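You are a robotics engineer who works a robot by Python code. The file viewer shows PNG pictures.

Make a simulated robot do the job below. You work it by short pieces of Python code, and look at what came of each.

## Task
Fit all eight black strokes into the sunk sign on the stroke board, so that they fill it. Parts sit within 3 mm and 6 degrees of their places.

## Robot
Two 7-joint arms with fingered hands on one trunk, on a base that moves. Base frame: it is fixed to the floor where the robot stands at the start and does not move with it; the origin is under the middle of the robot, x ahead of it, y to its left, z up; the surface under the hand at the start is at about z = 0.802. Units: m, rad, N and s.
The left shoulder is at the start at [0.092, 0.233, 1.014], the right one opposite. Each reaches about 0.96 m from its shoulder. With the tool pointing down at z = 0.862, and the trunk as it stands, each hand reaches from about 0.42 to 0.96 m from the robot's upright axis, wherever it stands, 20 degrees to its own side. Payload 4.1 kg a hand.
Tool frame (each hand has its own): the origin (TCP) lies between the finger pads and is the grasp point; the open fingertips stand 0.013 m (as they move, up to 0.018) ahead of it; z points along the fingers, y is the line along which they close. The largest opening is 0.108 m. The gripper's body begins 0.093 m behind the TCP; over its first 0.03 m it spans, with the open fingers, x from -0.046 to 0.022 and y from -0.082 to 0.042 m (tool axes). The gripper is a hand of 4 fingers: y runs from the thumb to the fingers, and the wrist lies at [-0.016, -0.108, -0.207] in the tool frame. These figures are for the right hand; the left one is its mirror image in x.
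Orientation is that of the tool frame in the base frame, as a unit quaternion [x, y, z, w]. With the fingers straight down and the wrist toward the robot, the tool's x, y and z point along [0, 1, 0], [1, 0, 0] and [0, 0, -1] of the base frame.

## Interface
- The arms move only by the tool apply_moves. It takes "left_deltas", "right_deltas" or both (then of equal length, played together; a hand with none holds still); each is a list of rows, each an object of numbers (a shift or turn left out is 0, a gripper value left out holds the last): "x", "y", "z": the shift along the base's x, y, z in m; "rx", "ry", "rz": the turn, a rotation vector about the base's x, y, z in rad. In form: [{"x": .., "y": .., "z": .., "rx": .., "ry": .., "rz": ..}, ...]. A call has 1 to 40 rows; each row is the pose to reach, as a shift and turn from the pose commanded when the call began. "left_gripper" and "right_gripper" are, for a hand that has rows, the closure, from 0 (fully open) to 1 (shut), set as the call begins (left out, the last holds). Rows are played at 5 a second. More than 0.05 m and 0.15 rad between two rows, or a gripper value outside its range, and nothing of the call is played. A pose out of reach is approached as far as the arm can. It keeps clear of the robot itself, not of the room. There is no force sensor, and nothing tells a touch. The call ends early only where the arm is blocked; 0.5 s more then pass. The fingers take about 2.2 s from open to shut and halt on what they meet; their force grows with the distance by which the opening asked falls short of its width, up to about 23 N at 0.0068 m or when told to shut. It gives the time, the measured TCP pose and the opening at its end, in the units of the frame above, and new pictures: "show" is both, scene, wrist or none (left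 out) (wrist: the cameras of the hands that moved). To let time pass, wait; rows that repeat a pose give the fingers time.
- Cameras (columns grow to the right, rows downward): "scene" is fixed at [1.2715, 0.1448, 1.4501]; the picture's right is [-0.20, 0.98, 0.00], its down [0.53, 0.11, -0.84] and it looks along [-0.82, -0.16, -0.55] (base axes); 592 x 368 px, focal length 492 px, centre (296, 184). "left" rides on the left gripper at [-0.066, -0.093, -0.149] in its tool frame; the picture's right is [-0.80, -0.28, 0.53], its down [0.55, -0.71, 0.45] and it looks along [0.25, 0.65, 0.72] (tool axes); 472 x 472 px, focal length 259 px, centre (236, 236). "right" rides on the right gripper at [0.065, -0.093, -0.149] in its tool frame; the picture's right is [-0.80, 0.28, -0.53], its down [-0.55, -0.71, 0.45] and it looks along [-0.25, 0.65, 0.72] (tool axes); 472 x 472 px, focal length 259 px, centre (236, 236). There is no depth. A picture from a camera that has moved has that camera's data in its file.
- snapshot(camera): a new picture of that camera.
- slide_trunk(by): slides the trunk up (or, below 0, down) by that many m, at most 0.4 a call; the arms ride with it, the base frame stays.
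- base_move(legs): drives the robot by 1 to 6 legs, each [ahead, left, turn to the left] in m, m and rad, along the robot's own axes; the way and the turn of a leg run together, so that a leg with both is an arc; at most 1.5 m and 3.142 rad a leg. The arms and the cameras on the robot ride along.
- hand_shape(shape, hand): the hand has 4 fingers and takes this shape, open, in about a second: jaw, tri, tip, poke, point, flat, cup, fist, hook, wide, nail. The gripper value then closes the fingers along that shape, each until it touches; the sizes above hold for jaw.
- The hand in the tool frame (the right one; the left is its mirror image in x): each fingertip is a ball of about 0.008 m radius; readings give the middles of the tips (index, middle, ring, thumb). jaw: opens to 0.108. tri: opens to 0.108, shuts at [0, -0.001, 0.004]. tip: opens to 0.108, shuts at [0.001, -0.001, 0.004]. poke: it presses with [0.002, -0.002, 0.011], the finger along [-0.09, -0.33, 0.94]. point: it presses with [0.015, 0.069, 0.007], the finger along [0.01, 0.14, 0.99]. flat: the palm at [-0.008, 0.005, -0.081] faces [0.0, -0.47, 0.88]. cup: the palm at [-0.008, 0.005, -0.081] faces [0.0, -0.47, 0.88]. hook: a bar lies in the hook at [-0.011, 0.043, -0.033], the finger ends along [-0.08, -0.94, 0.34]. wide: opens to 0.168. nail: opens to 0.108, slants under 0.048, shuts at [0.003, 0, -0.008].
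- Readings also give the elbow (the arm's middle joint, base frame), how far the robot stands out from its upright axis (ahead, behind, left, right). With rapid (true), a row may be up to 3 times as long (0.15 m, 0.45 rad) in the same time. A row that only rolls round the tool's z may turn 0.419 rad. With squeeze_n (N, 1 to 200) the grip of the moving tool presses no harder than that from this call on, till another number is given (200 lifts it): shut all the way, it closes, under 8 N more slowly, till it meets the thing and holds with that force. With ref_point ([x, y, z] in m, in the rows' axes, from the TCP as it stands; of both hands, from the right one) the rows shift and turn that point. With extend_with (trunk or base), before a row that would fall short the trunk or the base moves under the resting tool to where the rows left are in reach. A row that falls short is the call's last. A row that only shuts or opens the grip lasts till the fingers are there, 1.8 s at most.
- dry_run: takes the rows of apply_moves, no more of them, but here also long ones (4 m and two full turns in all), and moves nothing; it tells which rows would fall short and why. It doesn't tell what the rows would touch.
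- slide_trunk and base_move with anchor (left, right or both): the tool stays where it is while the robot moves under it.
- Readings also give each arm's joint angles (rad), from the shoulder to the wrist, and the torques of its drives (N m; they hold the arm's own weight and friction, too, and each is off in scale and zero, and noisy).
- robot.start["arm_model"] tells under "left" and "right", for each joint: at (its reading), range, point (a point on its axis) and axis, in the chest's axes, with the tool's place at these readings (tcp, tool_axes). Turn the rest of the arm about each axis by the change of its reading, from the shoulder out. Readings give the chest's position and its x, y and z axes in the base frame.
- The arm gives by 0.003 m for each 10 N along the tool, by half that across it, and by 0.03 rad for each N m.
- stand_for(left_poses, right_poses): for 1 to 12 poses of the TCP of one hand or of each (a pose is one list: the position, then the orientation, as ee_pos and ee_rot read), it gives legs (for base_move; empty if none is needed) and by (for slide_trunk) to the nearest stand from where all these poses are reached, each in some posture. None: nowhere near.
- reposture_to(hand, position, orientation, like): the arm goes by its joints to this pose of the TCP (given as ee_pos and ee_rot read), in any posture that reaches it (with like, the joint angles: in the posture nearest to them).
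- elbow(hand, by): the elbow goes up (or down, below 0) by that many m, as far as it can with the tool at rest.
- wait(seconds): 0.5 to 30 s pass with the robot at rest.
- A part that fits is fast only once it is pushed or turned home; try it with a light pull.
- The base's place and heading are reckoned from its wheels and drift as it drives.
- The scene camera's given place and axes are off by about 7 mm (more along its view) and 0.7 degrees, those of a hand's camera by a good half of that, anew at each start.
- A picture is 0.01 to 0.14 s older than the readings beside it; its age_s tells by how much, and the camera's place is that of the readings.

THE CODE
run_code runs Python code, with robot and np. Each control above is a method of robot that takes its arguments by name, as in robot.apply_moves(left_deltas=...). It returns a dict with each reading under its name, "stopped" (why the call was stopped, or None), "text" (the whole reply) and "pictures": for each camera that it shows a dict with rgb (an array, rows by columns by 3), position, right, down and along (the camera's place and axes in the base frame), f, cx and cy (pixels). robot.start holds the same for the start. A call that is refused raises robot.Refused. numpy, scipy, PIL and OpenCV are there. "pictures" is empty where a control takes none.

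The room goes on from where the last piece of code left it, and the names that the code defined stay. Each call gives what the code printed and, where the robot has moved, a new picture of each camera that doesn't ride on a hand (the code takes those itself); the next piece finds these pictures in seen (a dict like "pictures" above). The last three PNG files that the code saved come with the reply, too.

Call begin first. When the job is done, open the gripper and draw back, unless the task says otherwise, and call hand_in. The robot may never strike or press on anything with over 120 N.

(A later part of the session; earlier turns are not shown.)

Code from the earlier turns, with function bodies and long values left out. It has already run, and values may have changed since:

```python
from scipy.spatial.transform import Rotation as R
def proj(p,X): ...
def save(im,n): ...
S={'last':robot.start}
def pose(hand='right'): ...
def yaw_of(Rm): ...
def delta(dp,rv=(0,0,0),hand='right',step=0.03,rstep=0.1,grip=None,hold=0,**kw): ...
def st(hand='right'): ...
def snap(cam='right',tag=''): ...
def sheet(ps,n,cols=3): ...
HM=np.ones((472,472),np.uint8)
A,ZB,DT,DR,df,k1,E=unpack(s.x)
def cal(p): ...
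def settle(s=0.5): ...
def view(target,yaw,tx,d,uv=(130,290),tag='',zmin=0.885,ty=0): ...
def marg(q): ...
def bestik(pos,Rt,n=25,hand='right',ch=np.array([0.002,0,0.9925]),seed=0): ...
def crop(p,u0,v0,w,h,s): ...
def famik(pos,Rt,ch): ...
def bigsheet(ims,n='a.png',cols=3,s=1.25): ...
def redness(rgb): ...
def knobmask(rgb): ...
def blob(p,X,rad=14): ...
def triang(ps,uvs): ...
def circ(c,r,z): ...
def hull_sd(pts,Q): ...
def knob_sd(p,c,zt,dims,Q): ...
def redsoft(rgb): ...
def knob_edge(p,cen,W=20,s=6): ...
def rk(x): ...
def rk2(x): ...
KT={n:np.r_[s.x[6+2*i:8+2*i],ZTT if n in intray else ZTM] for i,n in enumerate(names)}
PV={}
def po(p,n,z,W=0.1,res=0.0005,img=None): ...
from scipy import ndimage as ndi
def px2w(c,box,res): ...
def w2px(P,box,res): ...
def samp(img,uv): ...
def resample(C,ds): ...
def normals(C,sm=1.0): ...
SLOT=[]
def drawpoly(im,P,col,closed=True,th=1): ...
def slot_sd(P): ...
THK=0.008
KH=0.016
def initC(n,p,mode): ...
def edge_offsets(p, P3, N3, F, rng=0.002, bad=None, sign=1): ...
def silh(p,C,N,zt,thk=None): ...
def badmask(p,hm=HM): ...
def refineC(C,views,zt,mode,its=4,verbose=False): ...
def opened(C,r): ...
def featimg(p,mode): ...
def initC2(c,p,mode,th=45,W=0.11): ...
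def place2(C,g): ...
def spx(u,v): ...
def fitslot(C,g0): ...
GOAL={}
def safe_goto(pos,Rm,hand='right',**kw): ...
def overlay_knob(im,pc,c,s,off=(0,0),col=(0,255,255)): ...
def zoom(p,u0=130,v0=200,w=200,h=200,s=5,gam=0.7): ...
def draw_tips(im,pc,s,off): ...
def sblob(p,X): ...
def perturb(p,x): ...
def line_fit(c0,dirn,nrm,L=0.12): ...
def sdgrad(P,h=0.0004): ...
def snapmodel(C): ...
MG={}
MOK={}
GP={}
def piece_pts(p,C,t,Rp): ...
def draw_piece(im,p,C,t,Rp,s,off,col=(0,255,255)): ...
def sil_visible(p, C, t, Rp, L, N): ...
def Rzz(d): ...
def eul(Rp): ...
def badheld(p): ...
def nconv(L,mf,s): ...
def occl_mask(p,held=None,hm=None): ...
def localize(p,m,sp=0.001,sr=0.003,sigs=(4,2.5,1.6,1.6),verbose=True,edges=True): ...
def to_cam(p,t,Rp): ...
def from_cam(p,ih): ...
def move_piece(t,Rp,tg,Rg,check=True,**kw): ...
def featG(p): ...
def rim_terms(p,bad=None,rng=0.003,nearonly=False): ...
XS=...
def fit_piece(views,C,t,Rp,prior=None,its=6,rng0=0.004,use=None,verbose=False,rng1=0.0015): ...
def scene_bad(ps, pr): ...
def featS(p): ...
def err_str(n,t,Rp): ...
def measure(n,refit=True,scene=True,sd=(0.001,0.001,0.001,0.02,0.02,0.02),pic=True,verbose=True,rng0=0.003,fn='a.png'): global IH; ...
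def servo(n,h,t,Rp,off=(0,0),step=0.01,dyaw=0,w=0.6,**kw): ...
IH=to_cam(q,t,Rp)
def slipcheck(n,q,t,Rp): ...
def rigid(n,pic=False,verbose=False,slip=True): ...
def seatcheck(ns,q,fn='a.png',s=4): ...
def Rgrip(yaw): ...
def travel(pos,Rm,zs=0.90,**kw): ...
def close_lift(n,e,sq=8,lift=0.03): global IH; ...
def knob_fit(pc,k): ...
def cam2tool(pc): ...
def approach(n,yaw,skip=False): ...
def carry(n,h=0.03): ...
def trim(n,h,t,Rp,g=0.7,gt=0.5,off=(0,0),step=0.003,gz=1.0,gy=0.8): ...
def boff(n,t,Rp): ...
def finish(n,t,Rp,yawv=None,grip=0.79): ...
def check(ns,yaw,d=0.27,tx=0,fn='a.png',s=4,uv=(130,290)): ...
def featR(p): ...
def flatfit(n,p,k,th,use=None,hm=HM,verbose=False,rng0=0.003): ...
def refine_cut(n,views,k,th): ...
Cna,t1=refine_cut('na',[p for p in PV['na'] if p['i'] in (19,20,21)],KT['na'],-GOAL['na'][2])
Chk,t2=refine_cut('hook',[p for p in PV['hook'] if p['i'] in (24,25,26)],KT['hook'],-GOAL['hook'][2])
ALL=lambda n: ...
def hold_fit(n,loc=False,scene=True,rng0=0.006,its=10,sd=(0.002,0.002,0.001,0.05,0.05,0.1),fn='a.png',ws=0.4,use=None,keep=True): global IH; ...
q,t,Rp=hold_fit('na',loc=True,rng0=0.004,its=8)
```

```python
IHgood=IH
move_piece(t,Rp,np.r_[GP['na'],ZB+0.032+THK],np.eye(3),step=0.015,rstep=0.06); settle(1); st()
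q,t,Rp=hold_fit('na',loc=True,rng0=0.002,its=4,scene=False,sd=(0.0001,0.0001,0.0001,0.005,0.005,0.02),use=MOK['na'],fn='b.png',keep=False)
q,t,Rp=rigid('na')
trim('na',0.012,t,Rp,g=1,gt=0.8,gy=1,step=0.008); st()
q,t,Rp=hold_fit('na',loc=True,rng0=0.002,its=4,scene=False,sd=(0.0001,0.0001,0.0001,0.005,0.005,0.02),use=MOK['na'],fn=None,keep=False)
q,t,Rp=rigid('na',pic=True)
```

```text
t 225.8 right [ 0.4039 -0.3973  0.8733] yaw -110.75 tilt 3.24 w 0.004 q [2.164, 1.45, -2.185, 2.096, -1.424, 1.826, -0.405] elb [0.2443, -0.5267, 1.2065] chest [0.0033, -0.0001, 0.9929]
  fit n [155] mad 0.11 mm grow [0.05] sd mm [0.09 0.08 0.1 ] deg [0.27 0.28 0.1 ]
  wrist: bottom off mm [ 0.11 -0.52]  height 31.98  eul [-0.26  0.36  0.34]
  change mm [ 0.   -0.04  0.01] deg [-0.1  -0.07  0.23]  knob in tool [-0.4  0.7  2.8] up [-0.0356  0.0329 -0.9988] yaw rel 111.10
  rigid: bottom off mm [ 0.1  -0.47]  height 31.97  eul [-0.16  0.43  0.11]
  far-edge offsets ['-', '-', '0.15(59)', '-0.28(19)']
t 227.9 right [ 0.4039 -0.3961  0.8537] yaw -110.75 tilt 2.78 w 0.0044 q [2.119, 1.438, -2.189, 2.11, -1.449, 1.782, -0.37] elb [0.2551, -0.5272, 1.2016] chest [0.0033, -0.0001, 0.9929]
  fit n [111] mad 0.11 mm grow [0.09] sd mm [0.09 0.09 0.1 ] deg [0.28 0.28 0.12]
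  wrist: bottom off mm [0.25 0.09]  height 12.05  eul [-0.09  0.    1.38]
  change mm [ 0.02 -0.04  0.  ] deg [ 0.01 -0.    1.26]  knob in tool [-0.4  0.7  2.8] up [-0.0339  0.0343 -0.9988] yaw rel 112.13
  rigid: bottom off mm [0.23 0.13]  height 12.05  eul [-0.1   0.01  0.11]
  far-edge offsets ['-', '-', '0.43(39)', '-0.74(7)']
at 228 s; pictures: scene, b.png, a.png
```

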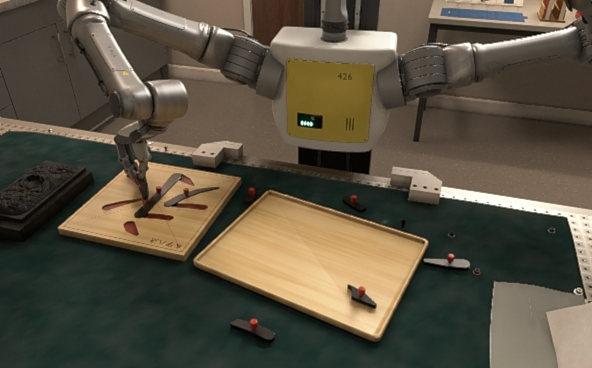

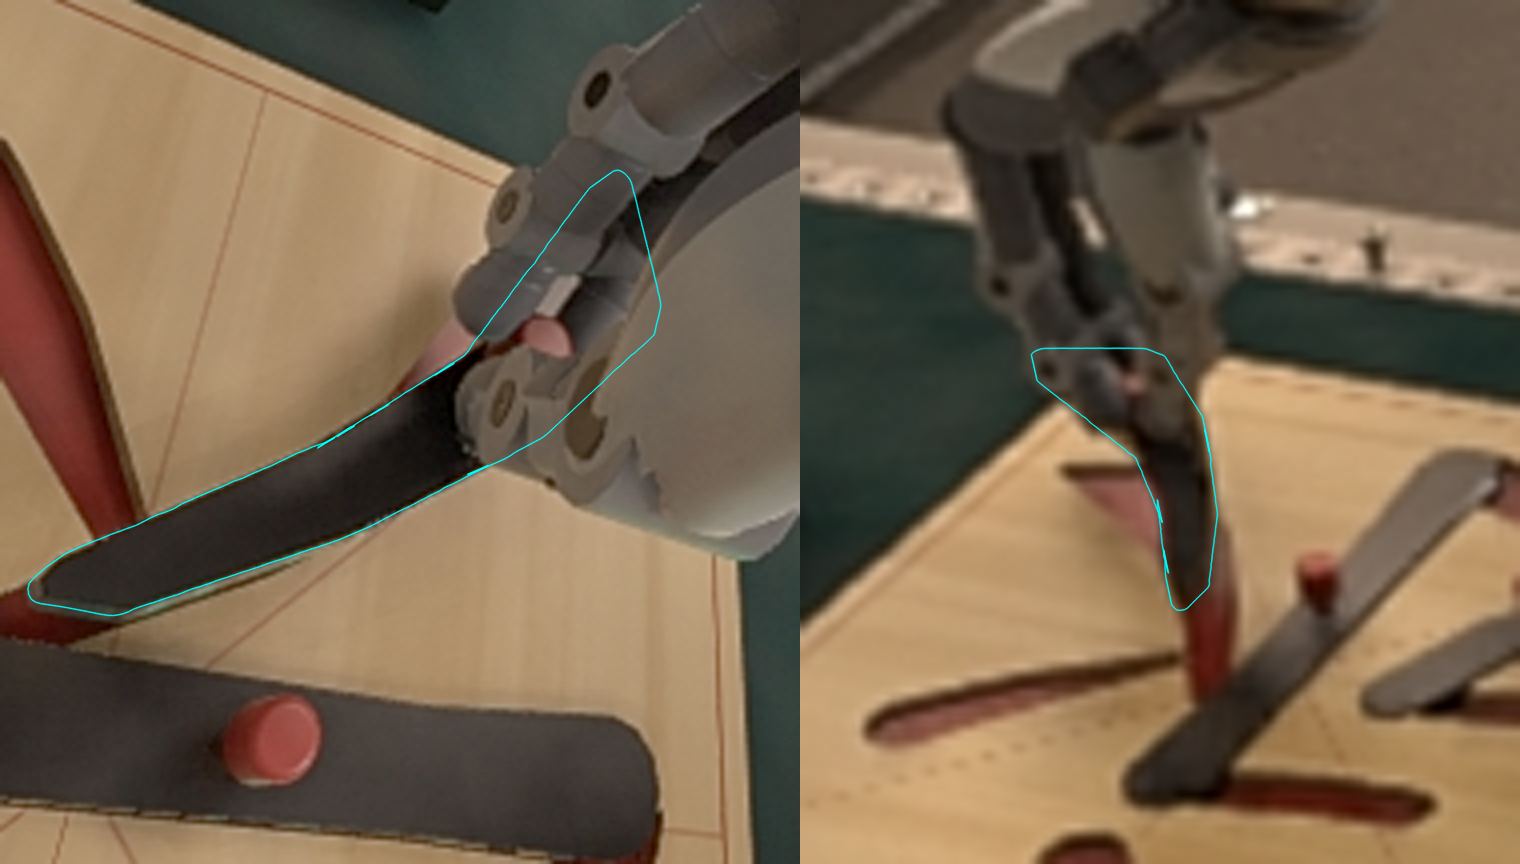

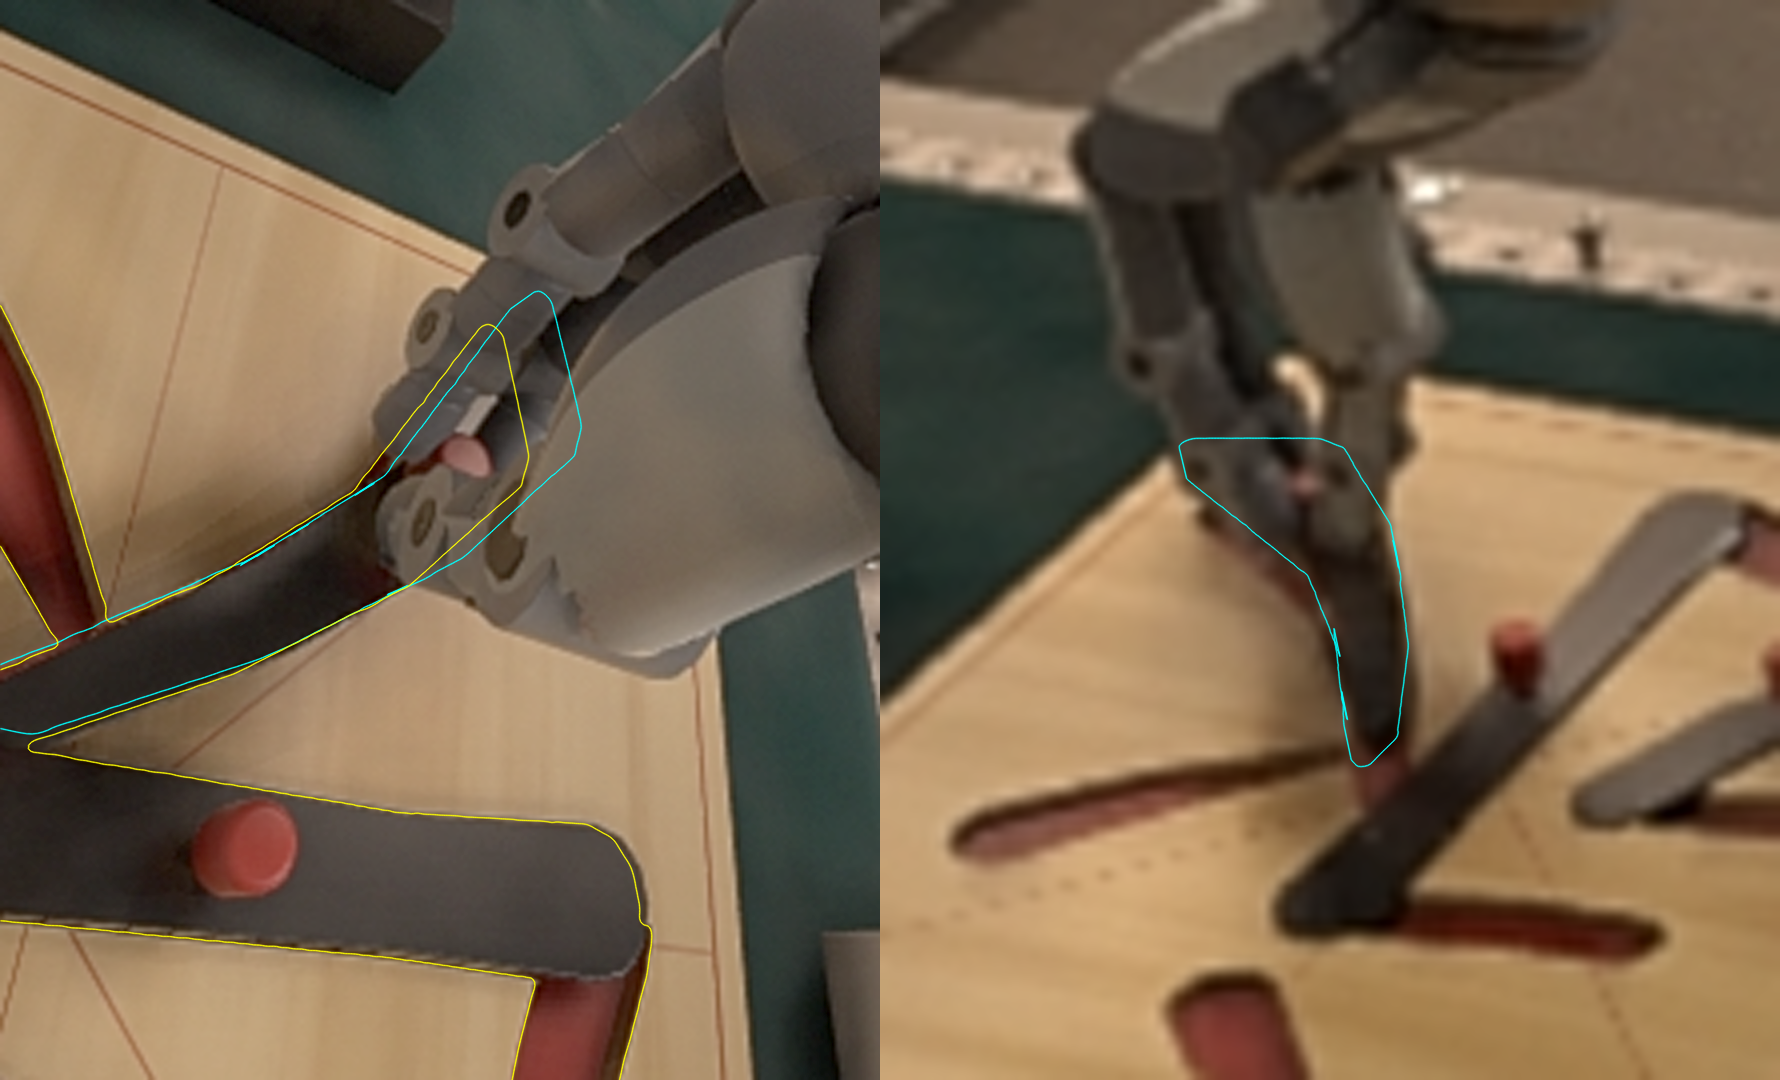

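```python
seq=[]
for k in range(6):
    settle(0.5); p=snap('right','w'); seq.append(p); print(S['last']['time_s'],S['last']['right_gripper_width'],np.array(S['last']['right_fingertips'])[[0,1,3]].ravel())
tl=[]
for p in seq:
    pc=cal(p); im=zoom(p,95,320,80,70,7); draw_piece(im,pc,MG['na'],*from_cam(pc,IH),7,(95,320)); tl.append(im)
sheet(tl,'a.png',3)
```

```text
228.4 0.0039 [ 0.0099  0.0071  0.0038 -0.0094  0.0088  0.0042  0.0001 -0.0111  0.0031]
228.9 0.0048 [ 0.0099  0.0071  0.0038 -0.0094  0.0088  0.0042  0.0001 -0.0111  0.0031]
229.4 0.0038 [ 0.0099  0.0071  0.0038 -0.0094  0.0088  0.0042  0.0001 -0.0111  0.0031]
229.9 0.004 [ 0.0099  0.0071  0.0038 -0.0099  0.0088  0.0037  0.0001 -0.0111  0.0031]
230.4 0.0036 [ 0.0099  0.0071  0.0038 -0.0099  0.0088  0.0037  0.0006 -0.0097  0.0033]
230.9 0.0037 [ 0.0099  0.0071  0.0038 -0.0099  0.0088  0.0037  0.0006 -0.0097  0.0033]
at 231 s; pictures: scene, a.png
```

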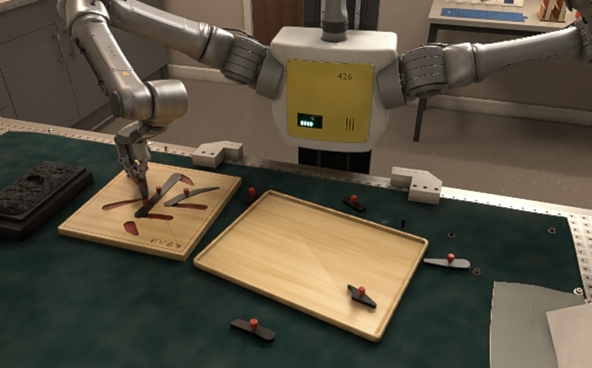

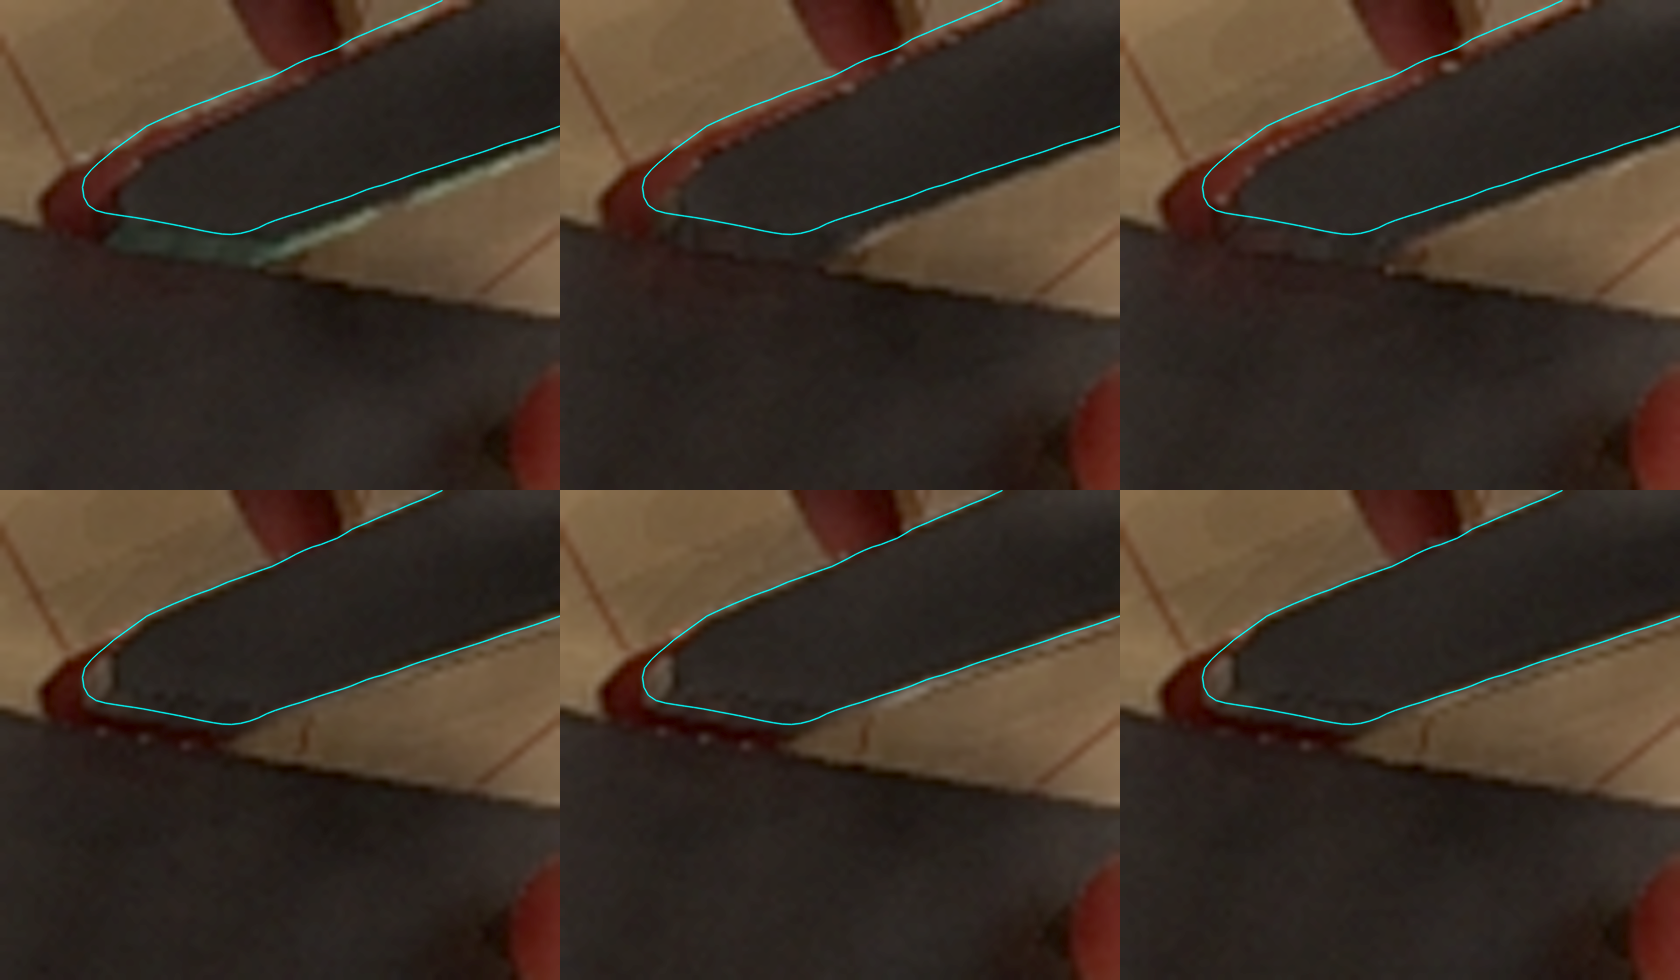

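```python
def closeup(q,n,t,Rp,fn='a.png',box=(95,240,160,150),s=6):
    im=zoom(q,*box,s); i2=im.copy(); draw_piece(i2,q,MG[n],t,Rp,s,box[:2])
    for C in SLOT: drawpoly(i2,(proj(q,np.c_[C,np.full(len(C),ZB)])-box[:2])*s-0.5,(255,255,0))
    save(np.hstack([im,i2]),fn)
OFF=(-0.0001,-0.00025)
q,t,Rp=rigid('na')
trim('na',0.0045,t,Rp,g=0.8,gt=0,off=OFF); q,t,Rp=rigid('na')
for k in range(3):
    o,h=boff('na',t,Rp)
    if np.linalg.norm(o-np.array(OFF)*1000)<0.3 and abs(eul(Rp)[2])<0.25: break
    trim('na',0.004,t,Rp,gt=0,off=OFF); q,t,Rp=rigid('na')
closeup(q,'na',t,Rp)
```

```text
rigid: bottom off mm [0.2  0.13]  height 12.07  eul [-0.11  0.01  0.12]
  far-edge offsets ['-', '-', '0.07(36)', '-0.07(18)']
  rigid: bottom off mm [0.09 0.45]  height 4.67  eul [-0.09 -0.01  0.12]
  far-edge offsets ['-', '-', '-0.09(45)', '1.07(14)']
  rigid: bottom off mm [-0.7  -0.82]  height 3.94  eul [-0.12  0.06 -0.39]
  far-edge offsets ['-', '-', '0.63(49)', '1.03(19)']
  rigid: bottom off mm [ 0.24 -0.29]  height 3.37  eul [-0.12  0.07 -0.38]
  far-edge offsets ['-', '-', '0.28(50)', '1.21(19)']
  rigid: bottom off mm [0.06 0.05]  height 4.96  eul [-0.16  0.13  0.11]
  far-edge offsets ['-', '-', '-0.02(45)', '0.70(11)']
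at 237 s; pictures: scene, a.png
```

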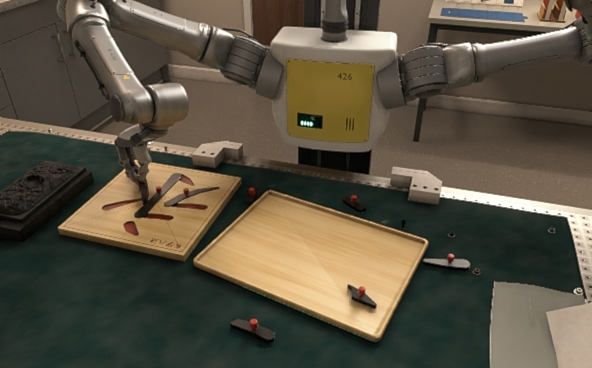

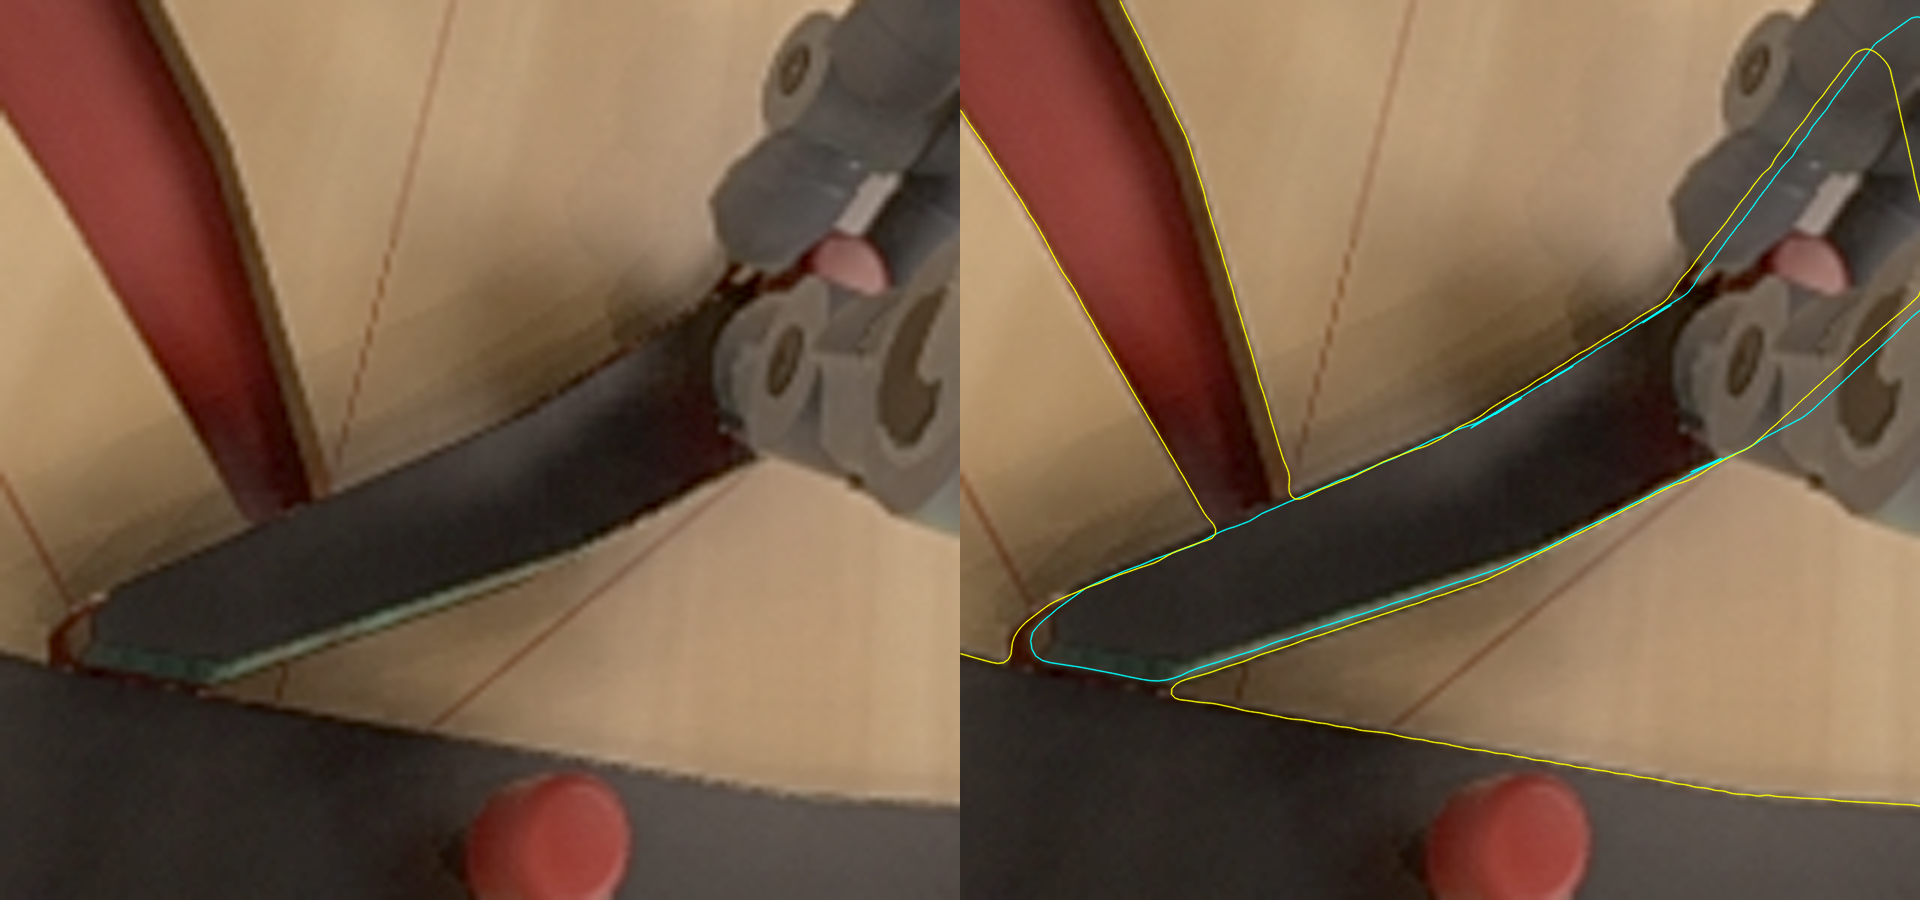

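```python
delta([-0.0001,-0.0003,-0.007],step=0.0012); settle(); q,t,Rp=rigid('na',pic=True); closeup(q,'na',t,Rp,'b.png')
```

```text
rigid: bottom off mm [-0.35 -0.43]  height -2.72  eul [-0.16  0.11  0.12]
  far-edge offsets ['-', '-', '0.32(61)', '0.24(24)']
at 239 s; pictures: scene, a.png, b.png
```

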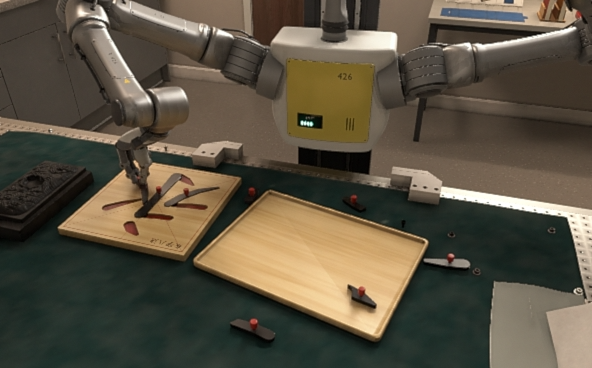

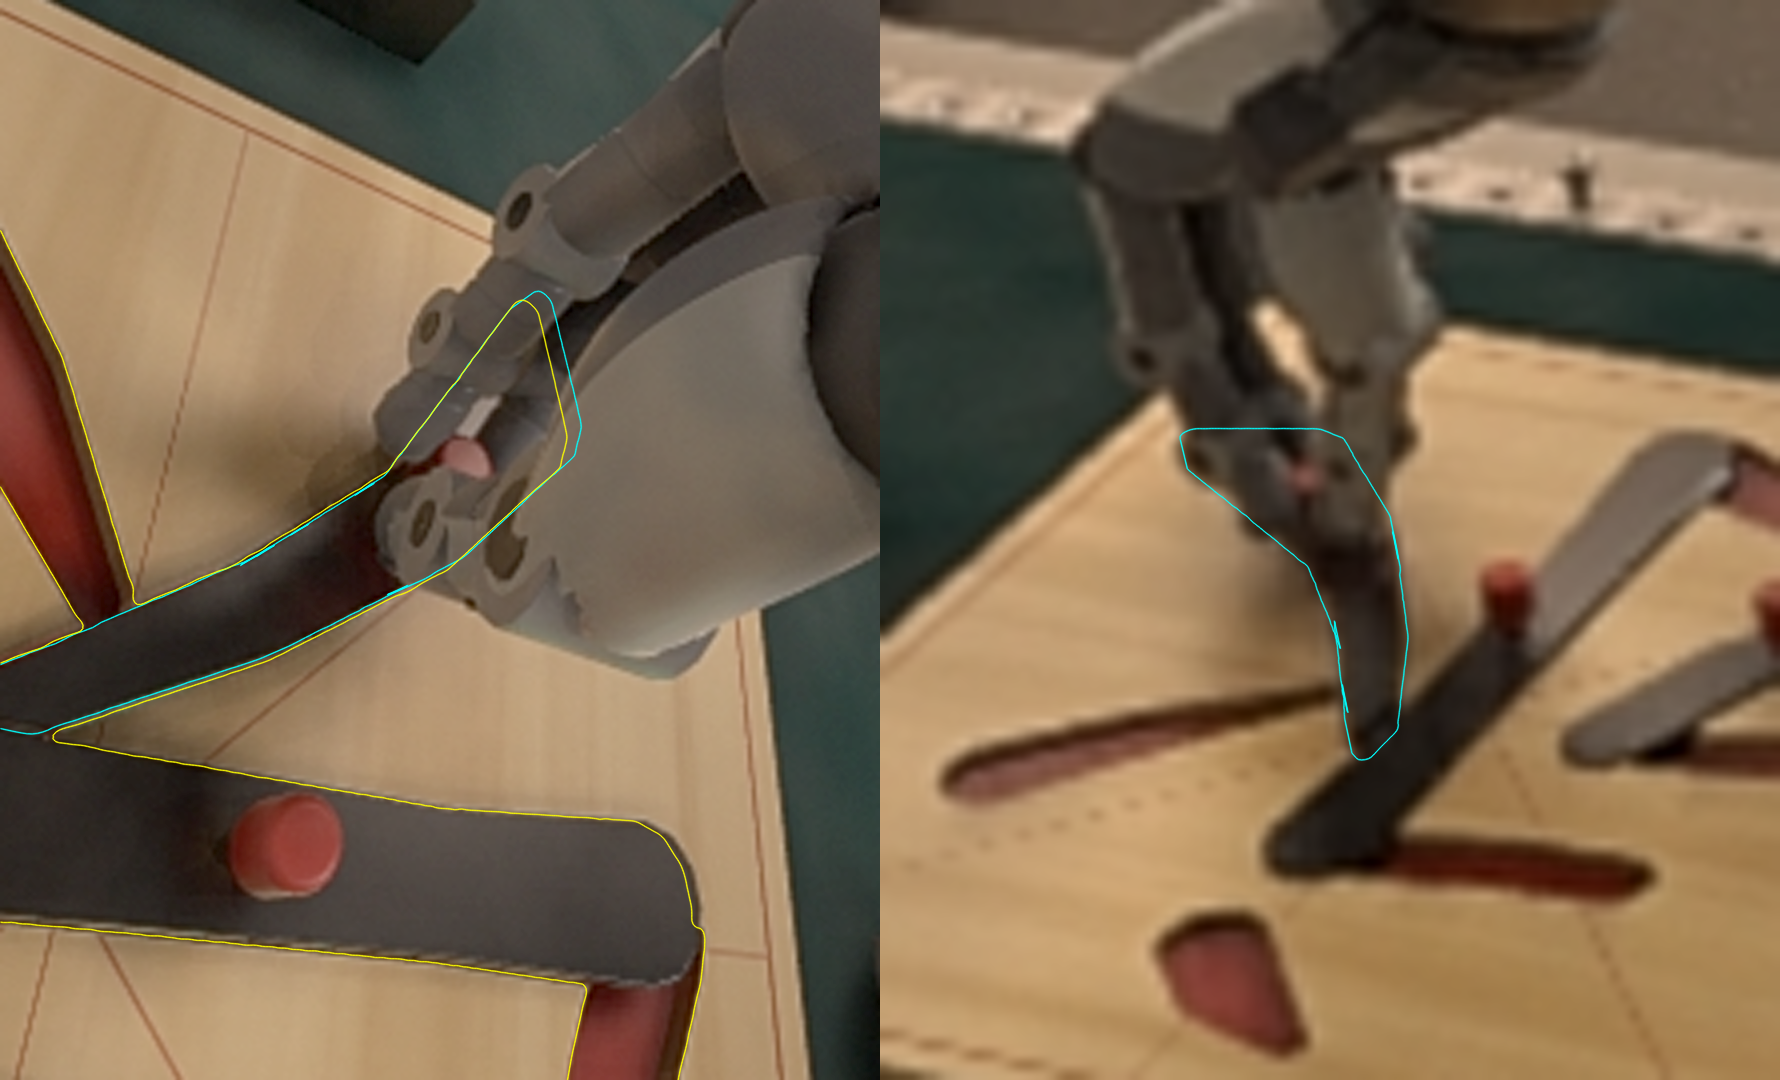

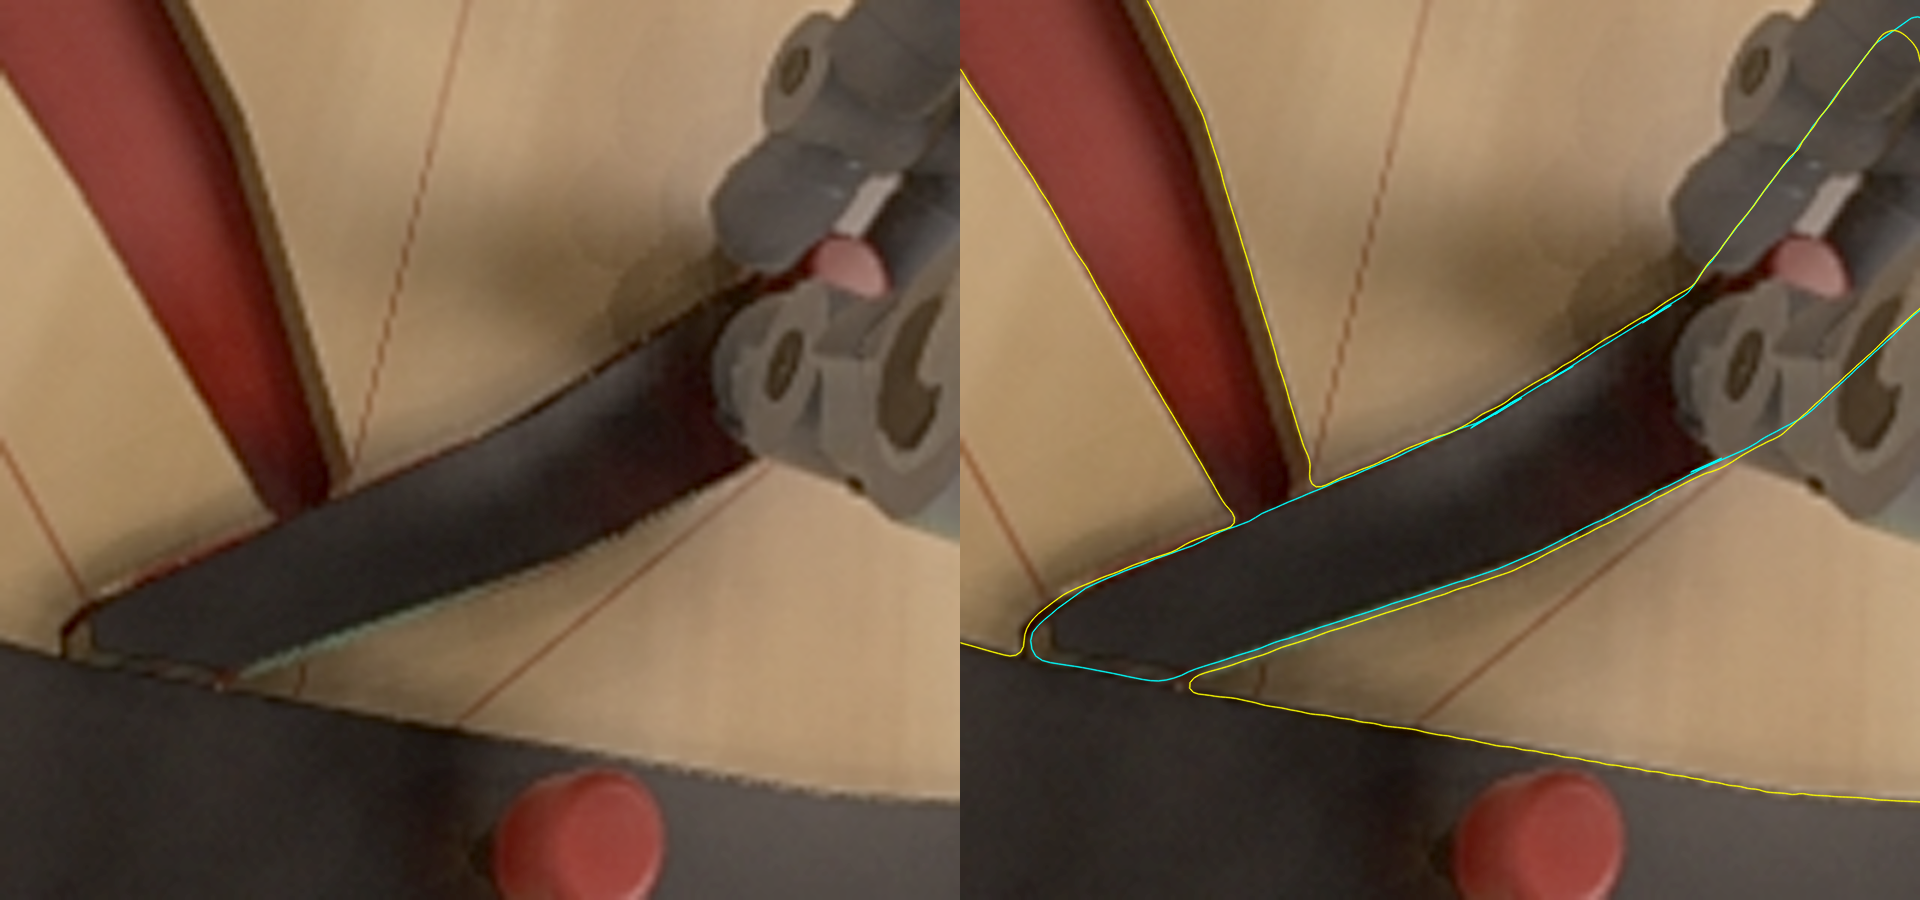

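```python
finish('na',t,Rp)
q=check(['na','nu'],-100,d=0.29,uv=(120,290))
```

```text
rigid: bottom off mm [ 0.   -0.47]  height -4.38  eul [-0.17  0.1   0.12]
  far-edge offsets ['-', '-', '0.57(61)', '0.61(25)']
t 247.4 right [ 0.3553 -0.352   0.9433] yaw -99.98 tilt 0.26 w 0.0156 q [2.353, 1.51, -2.07, 2.283, -1.311, 1.929, -0.421] elb [0.2115, -0.531, 1.2287] chest [0.0025, 0.0007, 0.9923]
  loc [-0.23  1.45  0.03] mm [-2.2  0.6 -1.2] mrad n 22601 rms 0.0079 corr 0.99 sd [0.15 0.19 0.11 0.61 0.44 0.27]
at 247 s; pictures: scene, a.png
```

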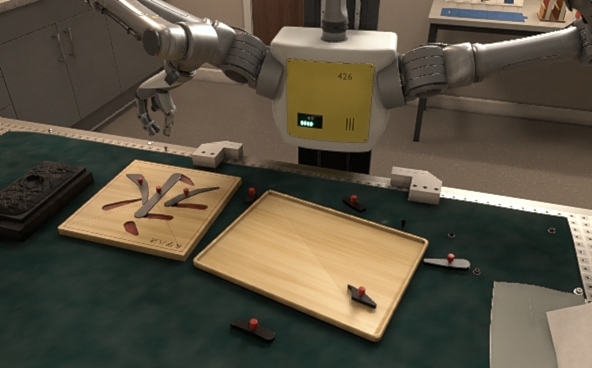

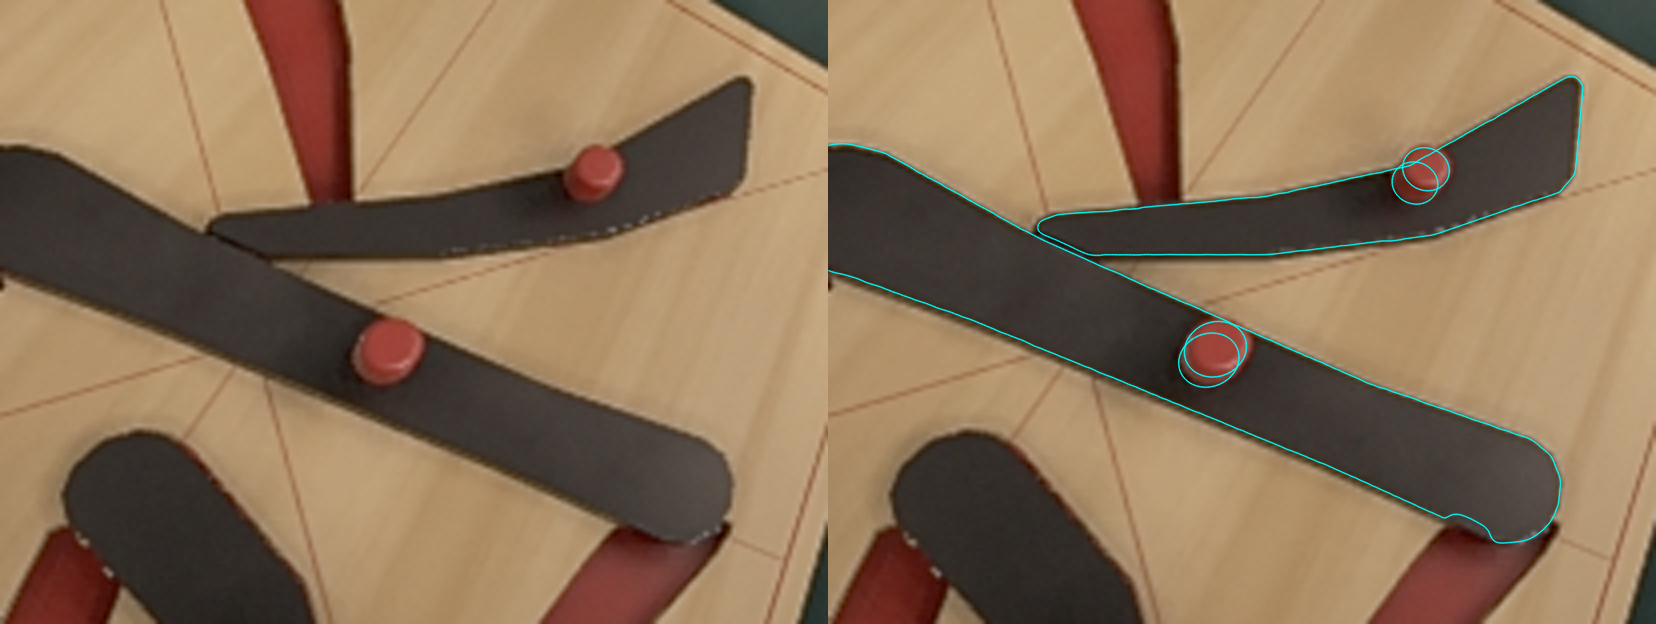

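```python
def to_spot(n,xy,yawp,h=0.032):
    tp,tR=pose()
    if tp[2]<0.885: delta([0,0,0.89-tp[2]],step=0.012)
    t,Rp=from_cam(cal(snap('right')),IH)
    move_piece(t,Rp,np.r_[xy,ZB+0.05+THK],Rzz(yawp),step=0.02,rstep=0.07)
    t,Rp=from_cam(cal(snap('right')),IH)
    move_piece(t,Rp,np.r_[xy,ZB+h+THK],Rzz(yawp),step=0.01); settle(1); st()
KNOB_TOOL=np.array([-0.0004,0.0008,0.0028]); UP_TOOL=np.array([-0.02,0.06,-1]); UP_TOOL/=np.linalg.norm(UP_TOOL)
def init_IH(n,dyaw=-7):
    global IH
    p=cal(snap('right')); tp,tR=cam2tool(p); t,Rp=from_cam(p,IH)
    up=tR@UP_TOOL; Rq=R.align_vectors([up],[Rp[:,2]])[0].as_matrix()@Rp@Rzz(dyaw)
    IH=to_cam(p,tp+tR@KNOB_TOOL-up*0.0115,Rq)
e=approach('ce',-76)
assert np.linalg.norm(e)<0.003
close_lift('ce',e); init_IH('ce')
to_spot('ce',(0.55,-0.275),0)
q,t,Rp=hold_fit('ce',loc=True,rng0=0.008,its=12,sd=(0.001,0.001,0.0005,0.04,0.04,0.2),use=MOK['ce'])
```

```text
knob shift [ 0.91 -2.47  0.  ] res 0.28
t 257.1 right [ 0.7545 -0.0303  0.8268] yaw -75.98 tilt 4.82 w 0.0269 q [1.874, 0.183, -1.965, 0.586, -1.487, 1.679, -1.155] elb [0.4534, -0.133, 1.0973] chest [0.0042, 0.002, 0.9936]
residual [0.07 0.31 0.37] res 0.3
t 262.3 right [ 0.7538 -0.0286  0.8569] yaw -75.98 tilt 4.82 w 0.0029 q [1.913, 0.197, -1.955, 0.579, -1.48, 1.71, -1.187] elb [0.4488, -0.1322, 1.1104] chest [0.0042, 0.002, 0.9936]
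[[0.0096, 0.0062, 0.0044], [-0.0079, 0.0088, 0.0043], [-0.0271, -0.0039, -0.071], [0.0006, -0.0109, 0.0032]]
t 270.6 right [ 0.5488 -0.2746  0.8721] yaw -50.23 tilt 3.56 w 0.0019 q [2.175, 1.147, -2.077, 2.026, -1.742, 1.424, -1.07] elb [0.3221, -0.4435, 1.243] chest [0.0038, 0.0019, 0.9902]
  fit n [91] mad 0.08 mm grow [0.04] sd mm [0.25 0.45 0.48] deg [1.94 1.69 0.58]
  wrist: bottom off mm [ 91.2  -23.07]  height 31.92  eul [ 0.32  0.72 -1.02]
  fit n [91, 94] mad 0.09 mm grow [0.06 0.04] sd mm [0.23 0.26 0.35] deg [0.71 1.63 0.49]
  both:  bottom off mm [ 91.17 -23.6 ]  height 31.79  eul [-1.12  0.9  -1.26]
  change mm [ 0.01 -0.02 -0.15] deg [-1.24  1.07 -1.5 ]  knob in tool [-0.1  0.8  2.9] up [ 0.0083  0.0555 -0.9984] yaw rel 48.95
at 271 s; pictures: scene, b.png, a.png
```

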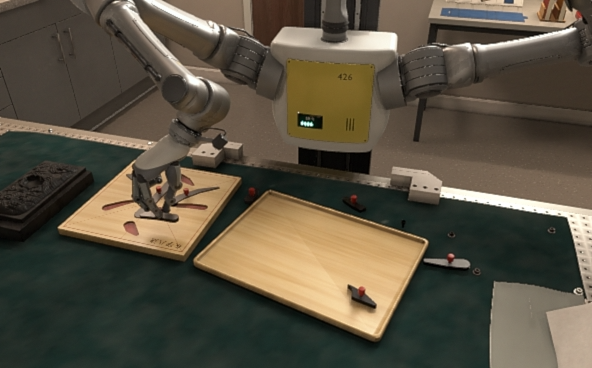

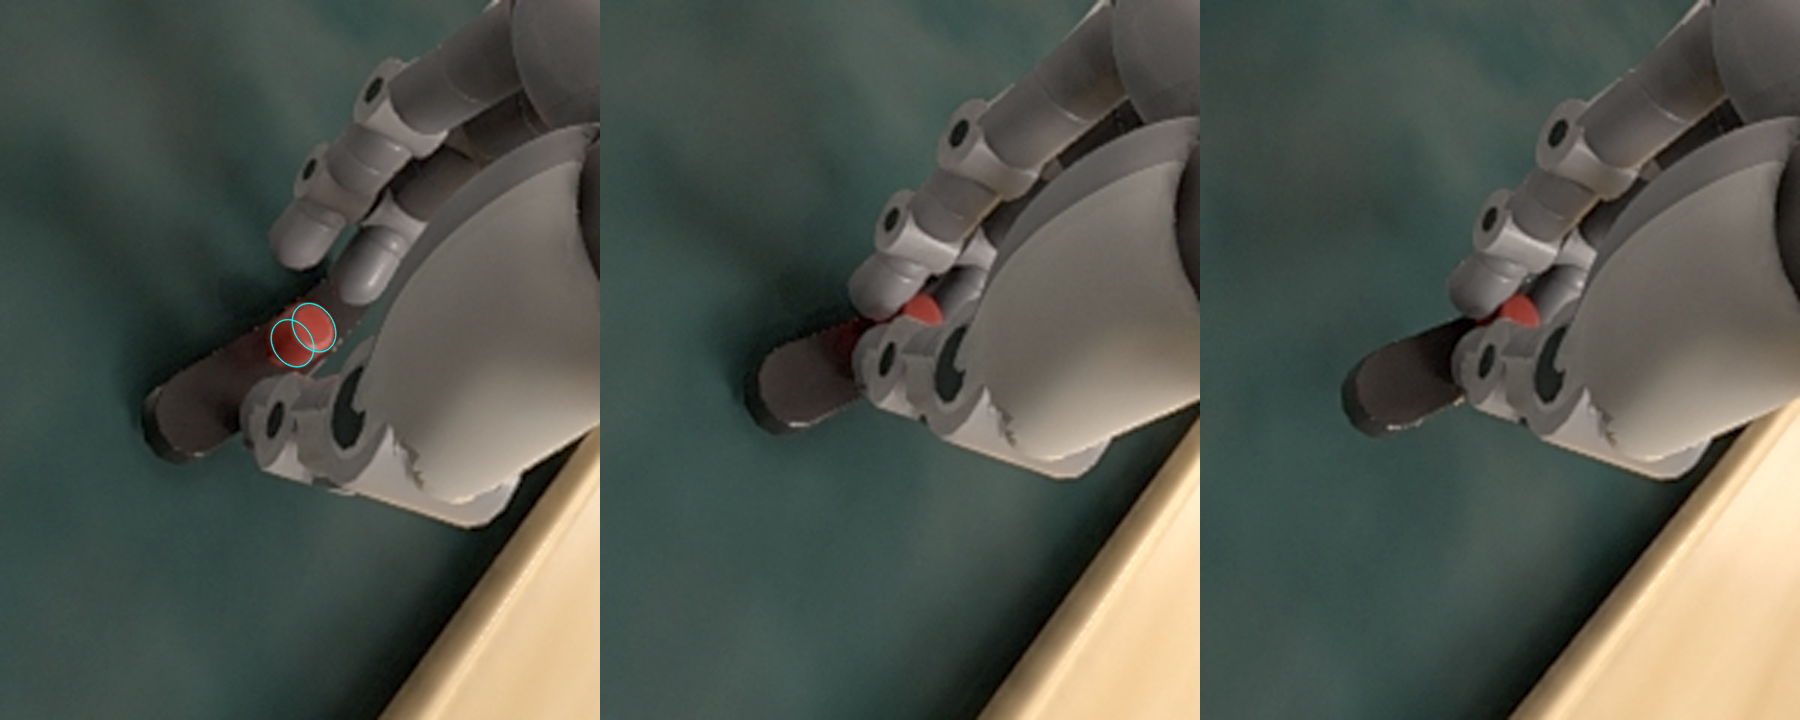

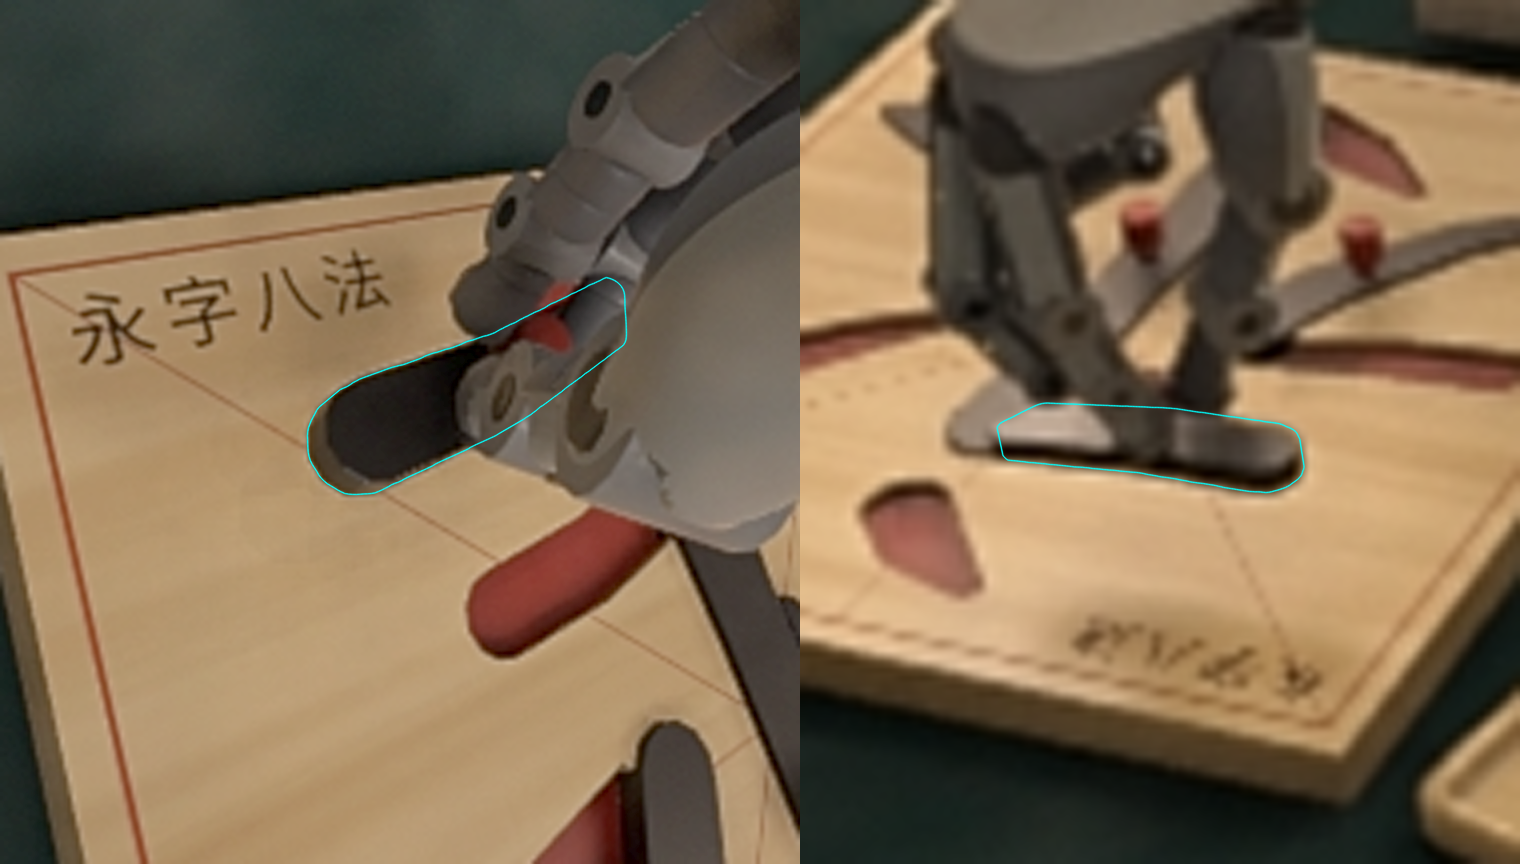

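```python
import io, contextlib
def avg_fit(n,k=3,use=None,sd=(0.001,0.001,0.0005,0.03,0.03,0.05)):
    global IH
    L=[]
    for i in range(k):
        settle(0.8); b=io.StringIO()
        with contextlib.redirect_stdout(b): q,t,Rp=hold_fit(n,loc=True,rng0=0.002,its=5,sd=sd,use=use,keep=False,fn=None)
        print(b.getvalue().splitlines()[-1]); L.append(to_cam(q,t,Rp))
    IH=(np.mean([l[0] for l in L],0),R.from_matrix([l[1] for l in L]).mean().as_matrix())
    return (q,)+from_cam(q,IH)
def lower(n,t,Rp,OFF=(0,0),hh=0.004,tol=0.3,ty=0.4):
    move_piece(t,Rp,np.r_[GP[n],ZB+0.032+THK],np.eye(3),step=0.015,rstep=0.06); settle(); st()
    q,t,Rp=rigid(n); trim(n,0.011,t,Rp,g=1,gt=0.8,gy=1,step=0.008,off=OFF); q,t,Rp=rigid(n)
    trim(n,hh+0.0005,t,Rp,g=0.7,gt=0,off=OFF); q,t,Rp=rigid(n)
    for k in range(4):
        o,h=boff(n,t,Rp)
        if np.linalg.norm(o-np.array(OFF)*1000)<tol and abs(eul(Rp)[2])<ty: break
        trim(n,hh,t,Rp,g=0.55,gt=0,gz=0.5,gy=0.6 if abs(eul(Rp)[2])>ty*0.7 else 0,off=OFF); q,t,Rp=rigid(n)
    st(); return q,t,Rp
q,t,Rp=avg_fit('ce',use=MOK['ce'])
q,t,Rp=lower('ce',t,Rp,OFF=(0,0.0001)); closeup(q,'ce',t,Rp,box=(150,240,130,120),s=7)
```

```text
change mm [-0.02  0.05 -0.07] deg [0.07 0.38 0.14]  knob in tool [-0.   0.8  3. ] up [ 0.0126  0.0607 -0.9981] yaw rel 49.09
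  change mm [-0.14  0.09  0.  ] deg [ 0.58  0.55 -0.03]  knob in tool [-0.1  0.8  2.9] up [ 0.0091  0.0694 -0.9975] yaw rel 48.94
  change mm [ 0.07 -0.02 -0.1 ] deg [-0.18  0.27  0.07]  knob in tool [0.  0.8 3.1] up [ 0.0139  0.056  -0.9983] yaw rel 49.02
t 275.8 right [ 0.457  -0.2518  0.8737] yaw -49.25 tilt 3.44 w 0.0019 q [2.244, 1.171, -2.042, 2.32, -1.714, 1.491, -0.824] elb [0.3049, -0.4462, 1.2586] chest [0.0036, 0.0009, 0.9919]
  rigid: bottom off mm [ 0.01 -0.9 ]  height 31.65  eul [ 0.05  0.2  -0.14]
  far-edge offsets ['-', '0.22(32)', '-', '-']
  rigid: bottom off mm [0.96 1.29]  height 11.25  eul [ 0.08 -0.3  -0.15]
  far-edge offsets ['-', '0.15(32)', '-', '-']
  rigid: bottom off mm [0.09 0.02]  height 4.10  eul [ 0.08 -0.29 -0.16]
  far-edge offsets ['-', '0.35(32)', '-', '-']
t 279.8 right [ 0.4573 -0.251   0.8449] yaw -49.14 tilt 3.88 w 0.0019 q [2.18, 1.129, -2.049, 2.34, -1.78, 1.478, -0.737] elb [0.3246, -0.4366, 1.2425] chest [0.0036, 0.0009, 0.9919]
at 280 s; pictures: scene, a.png
```

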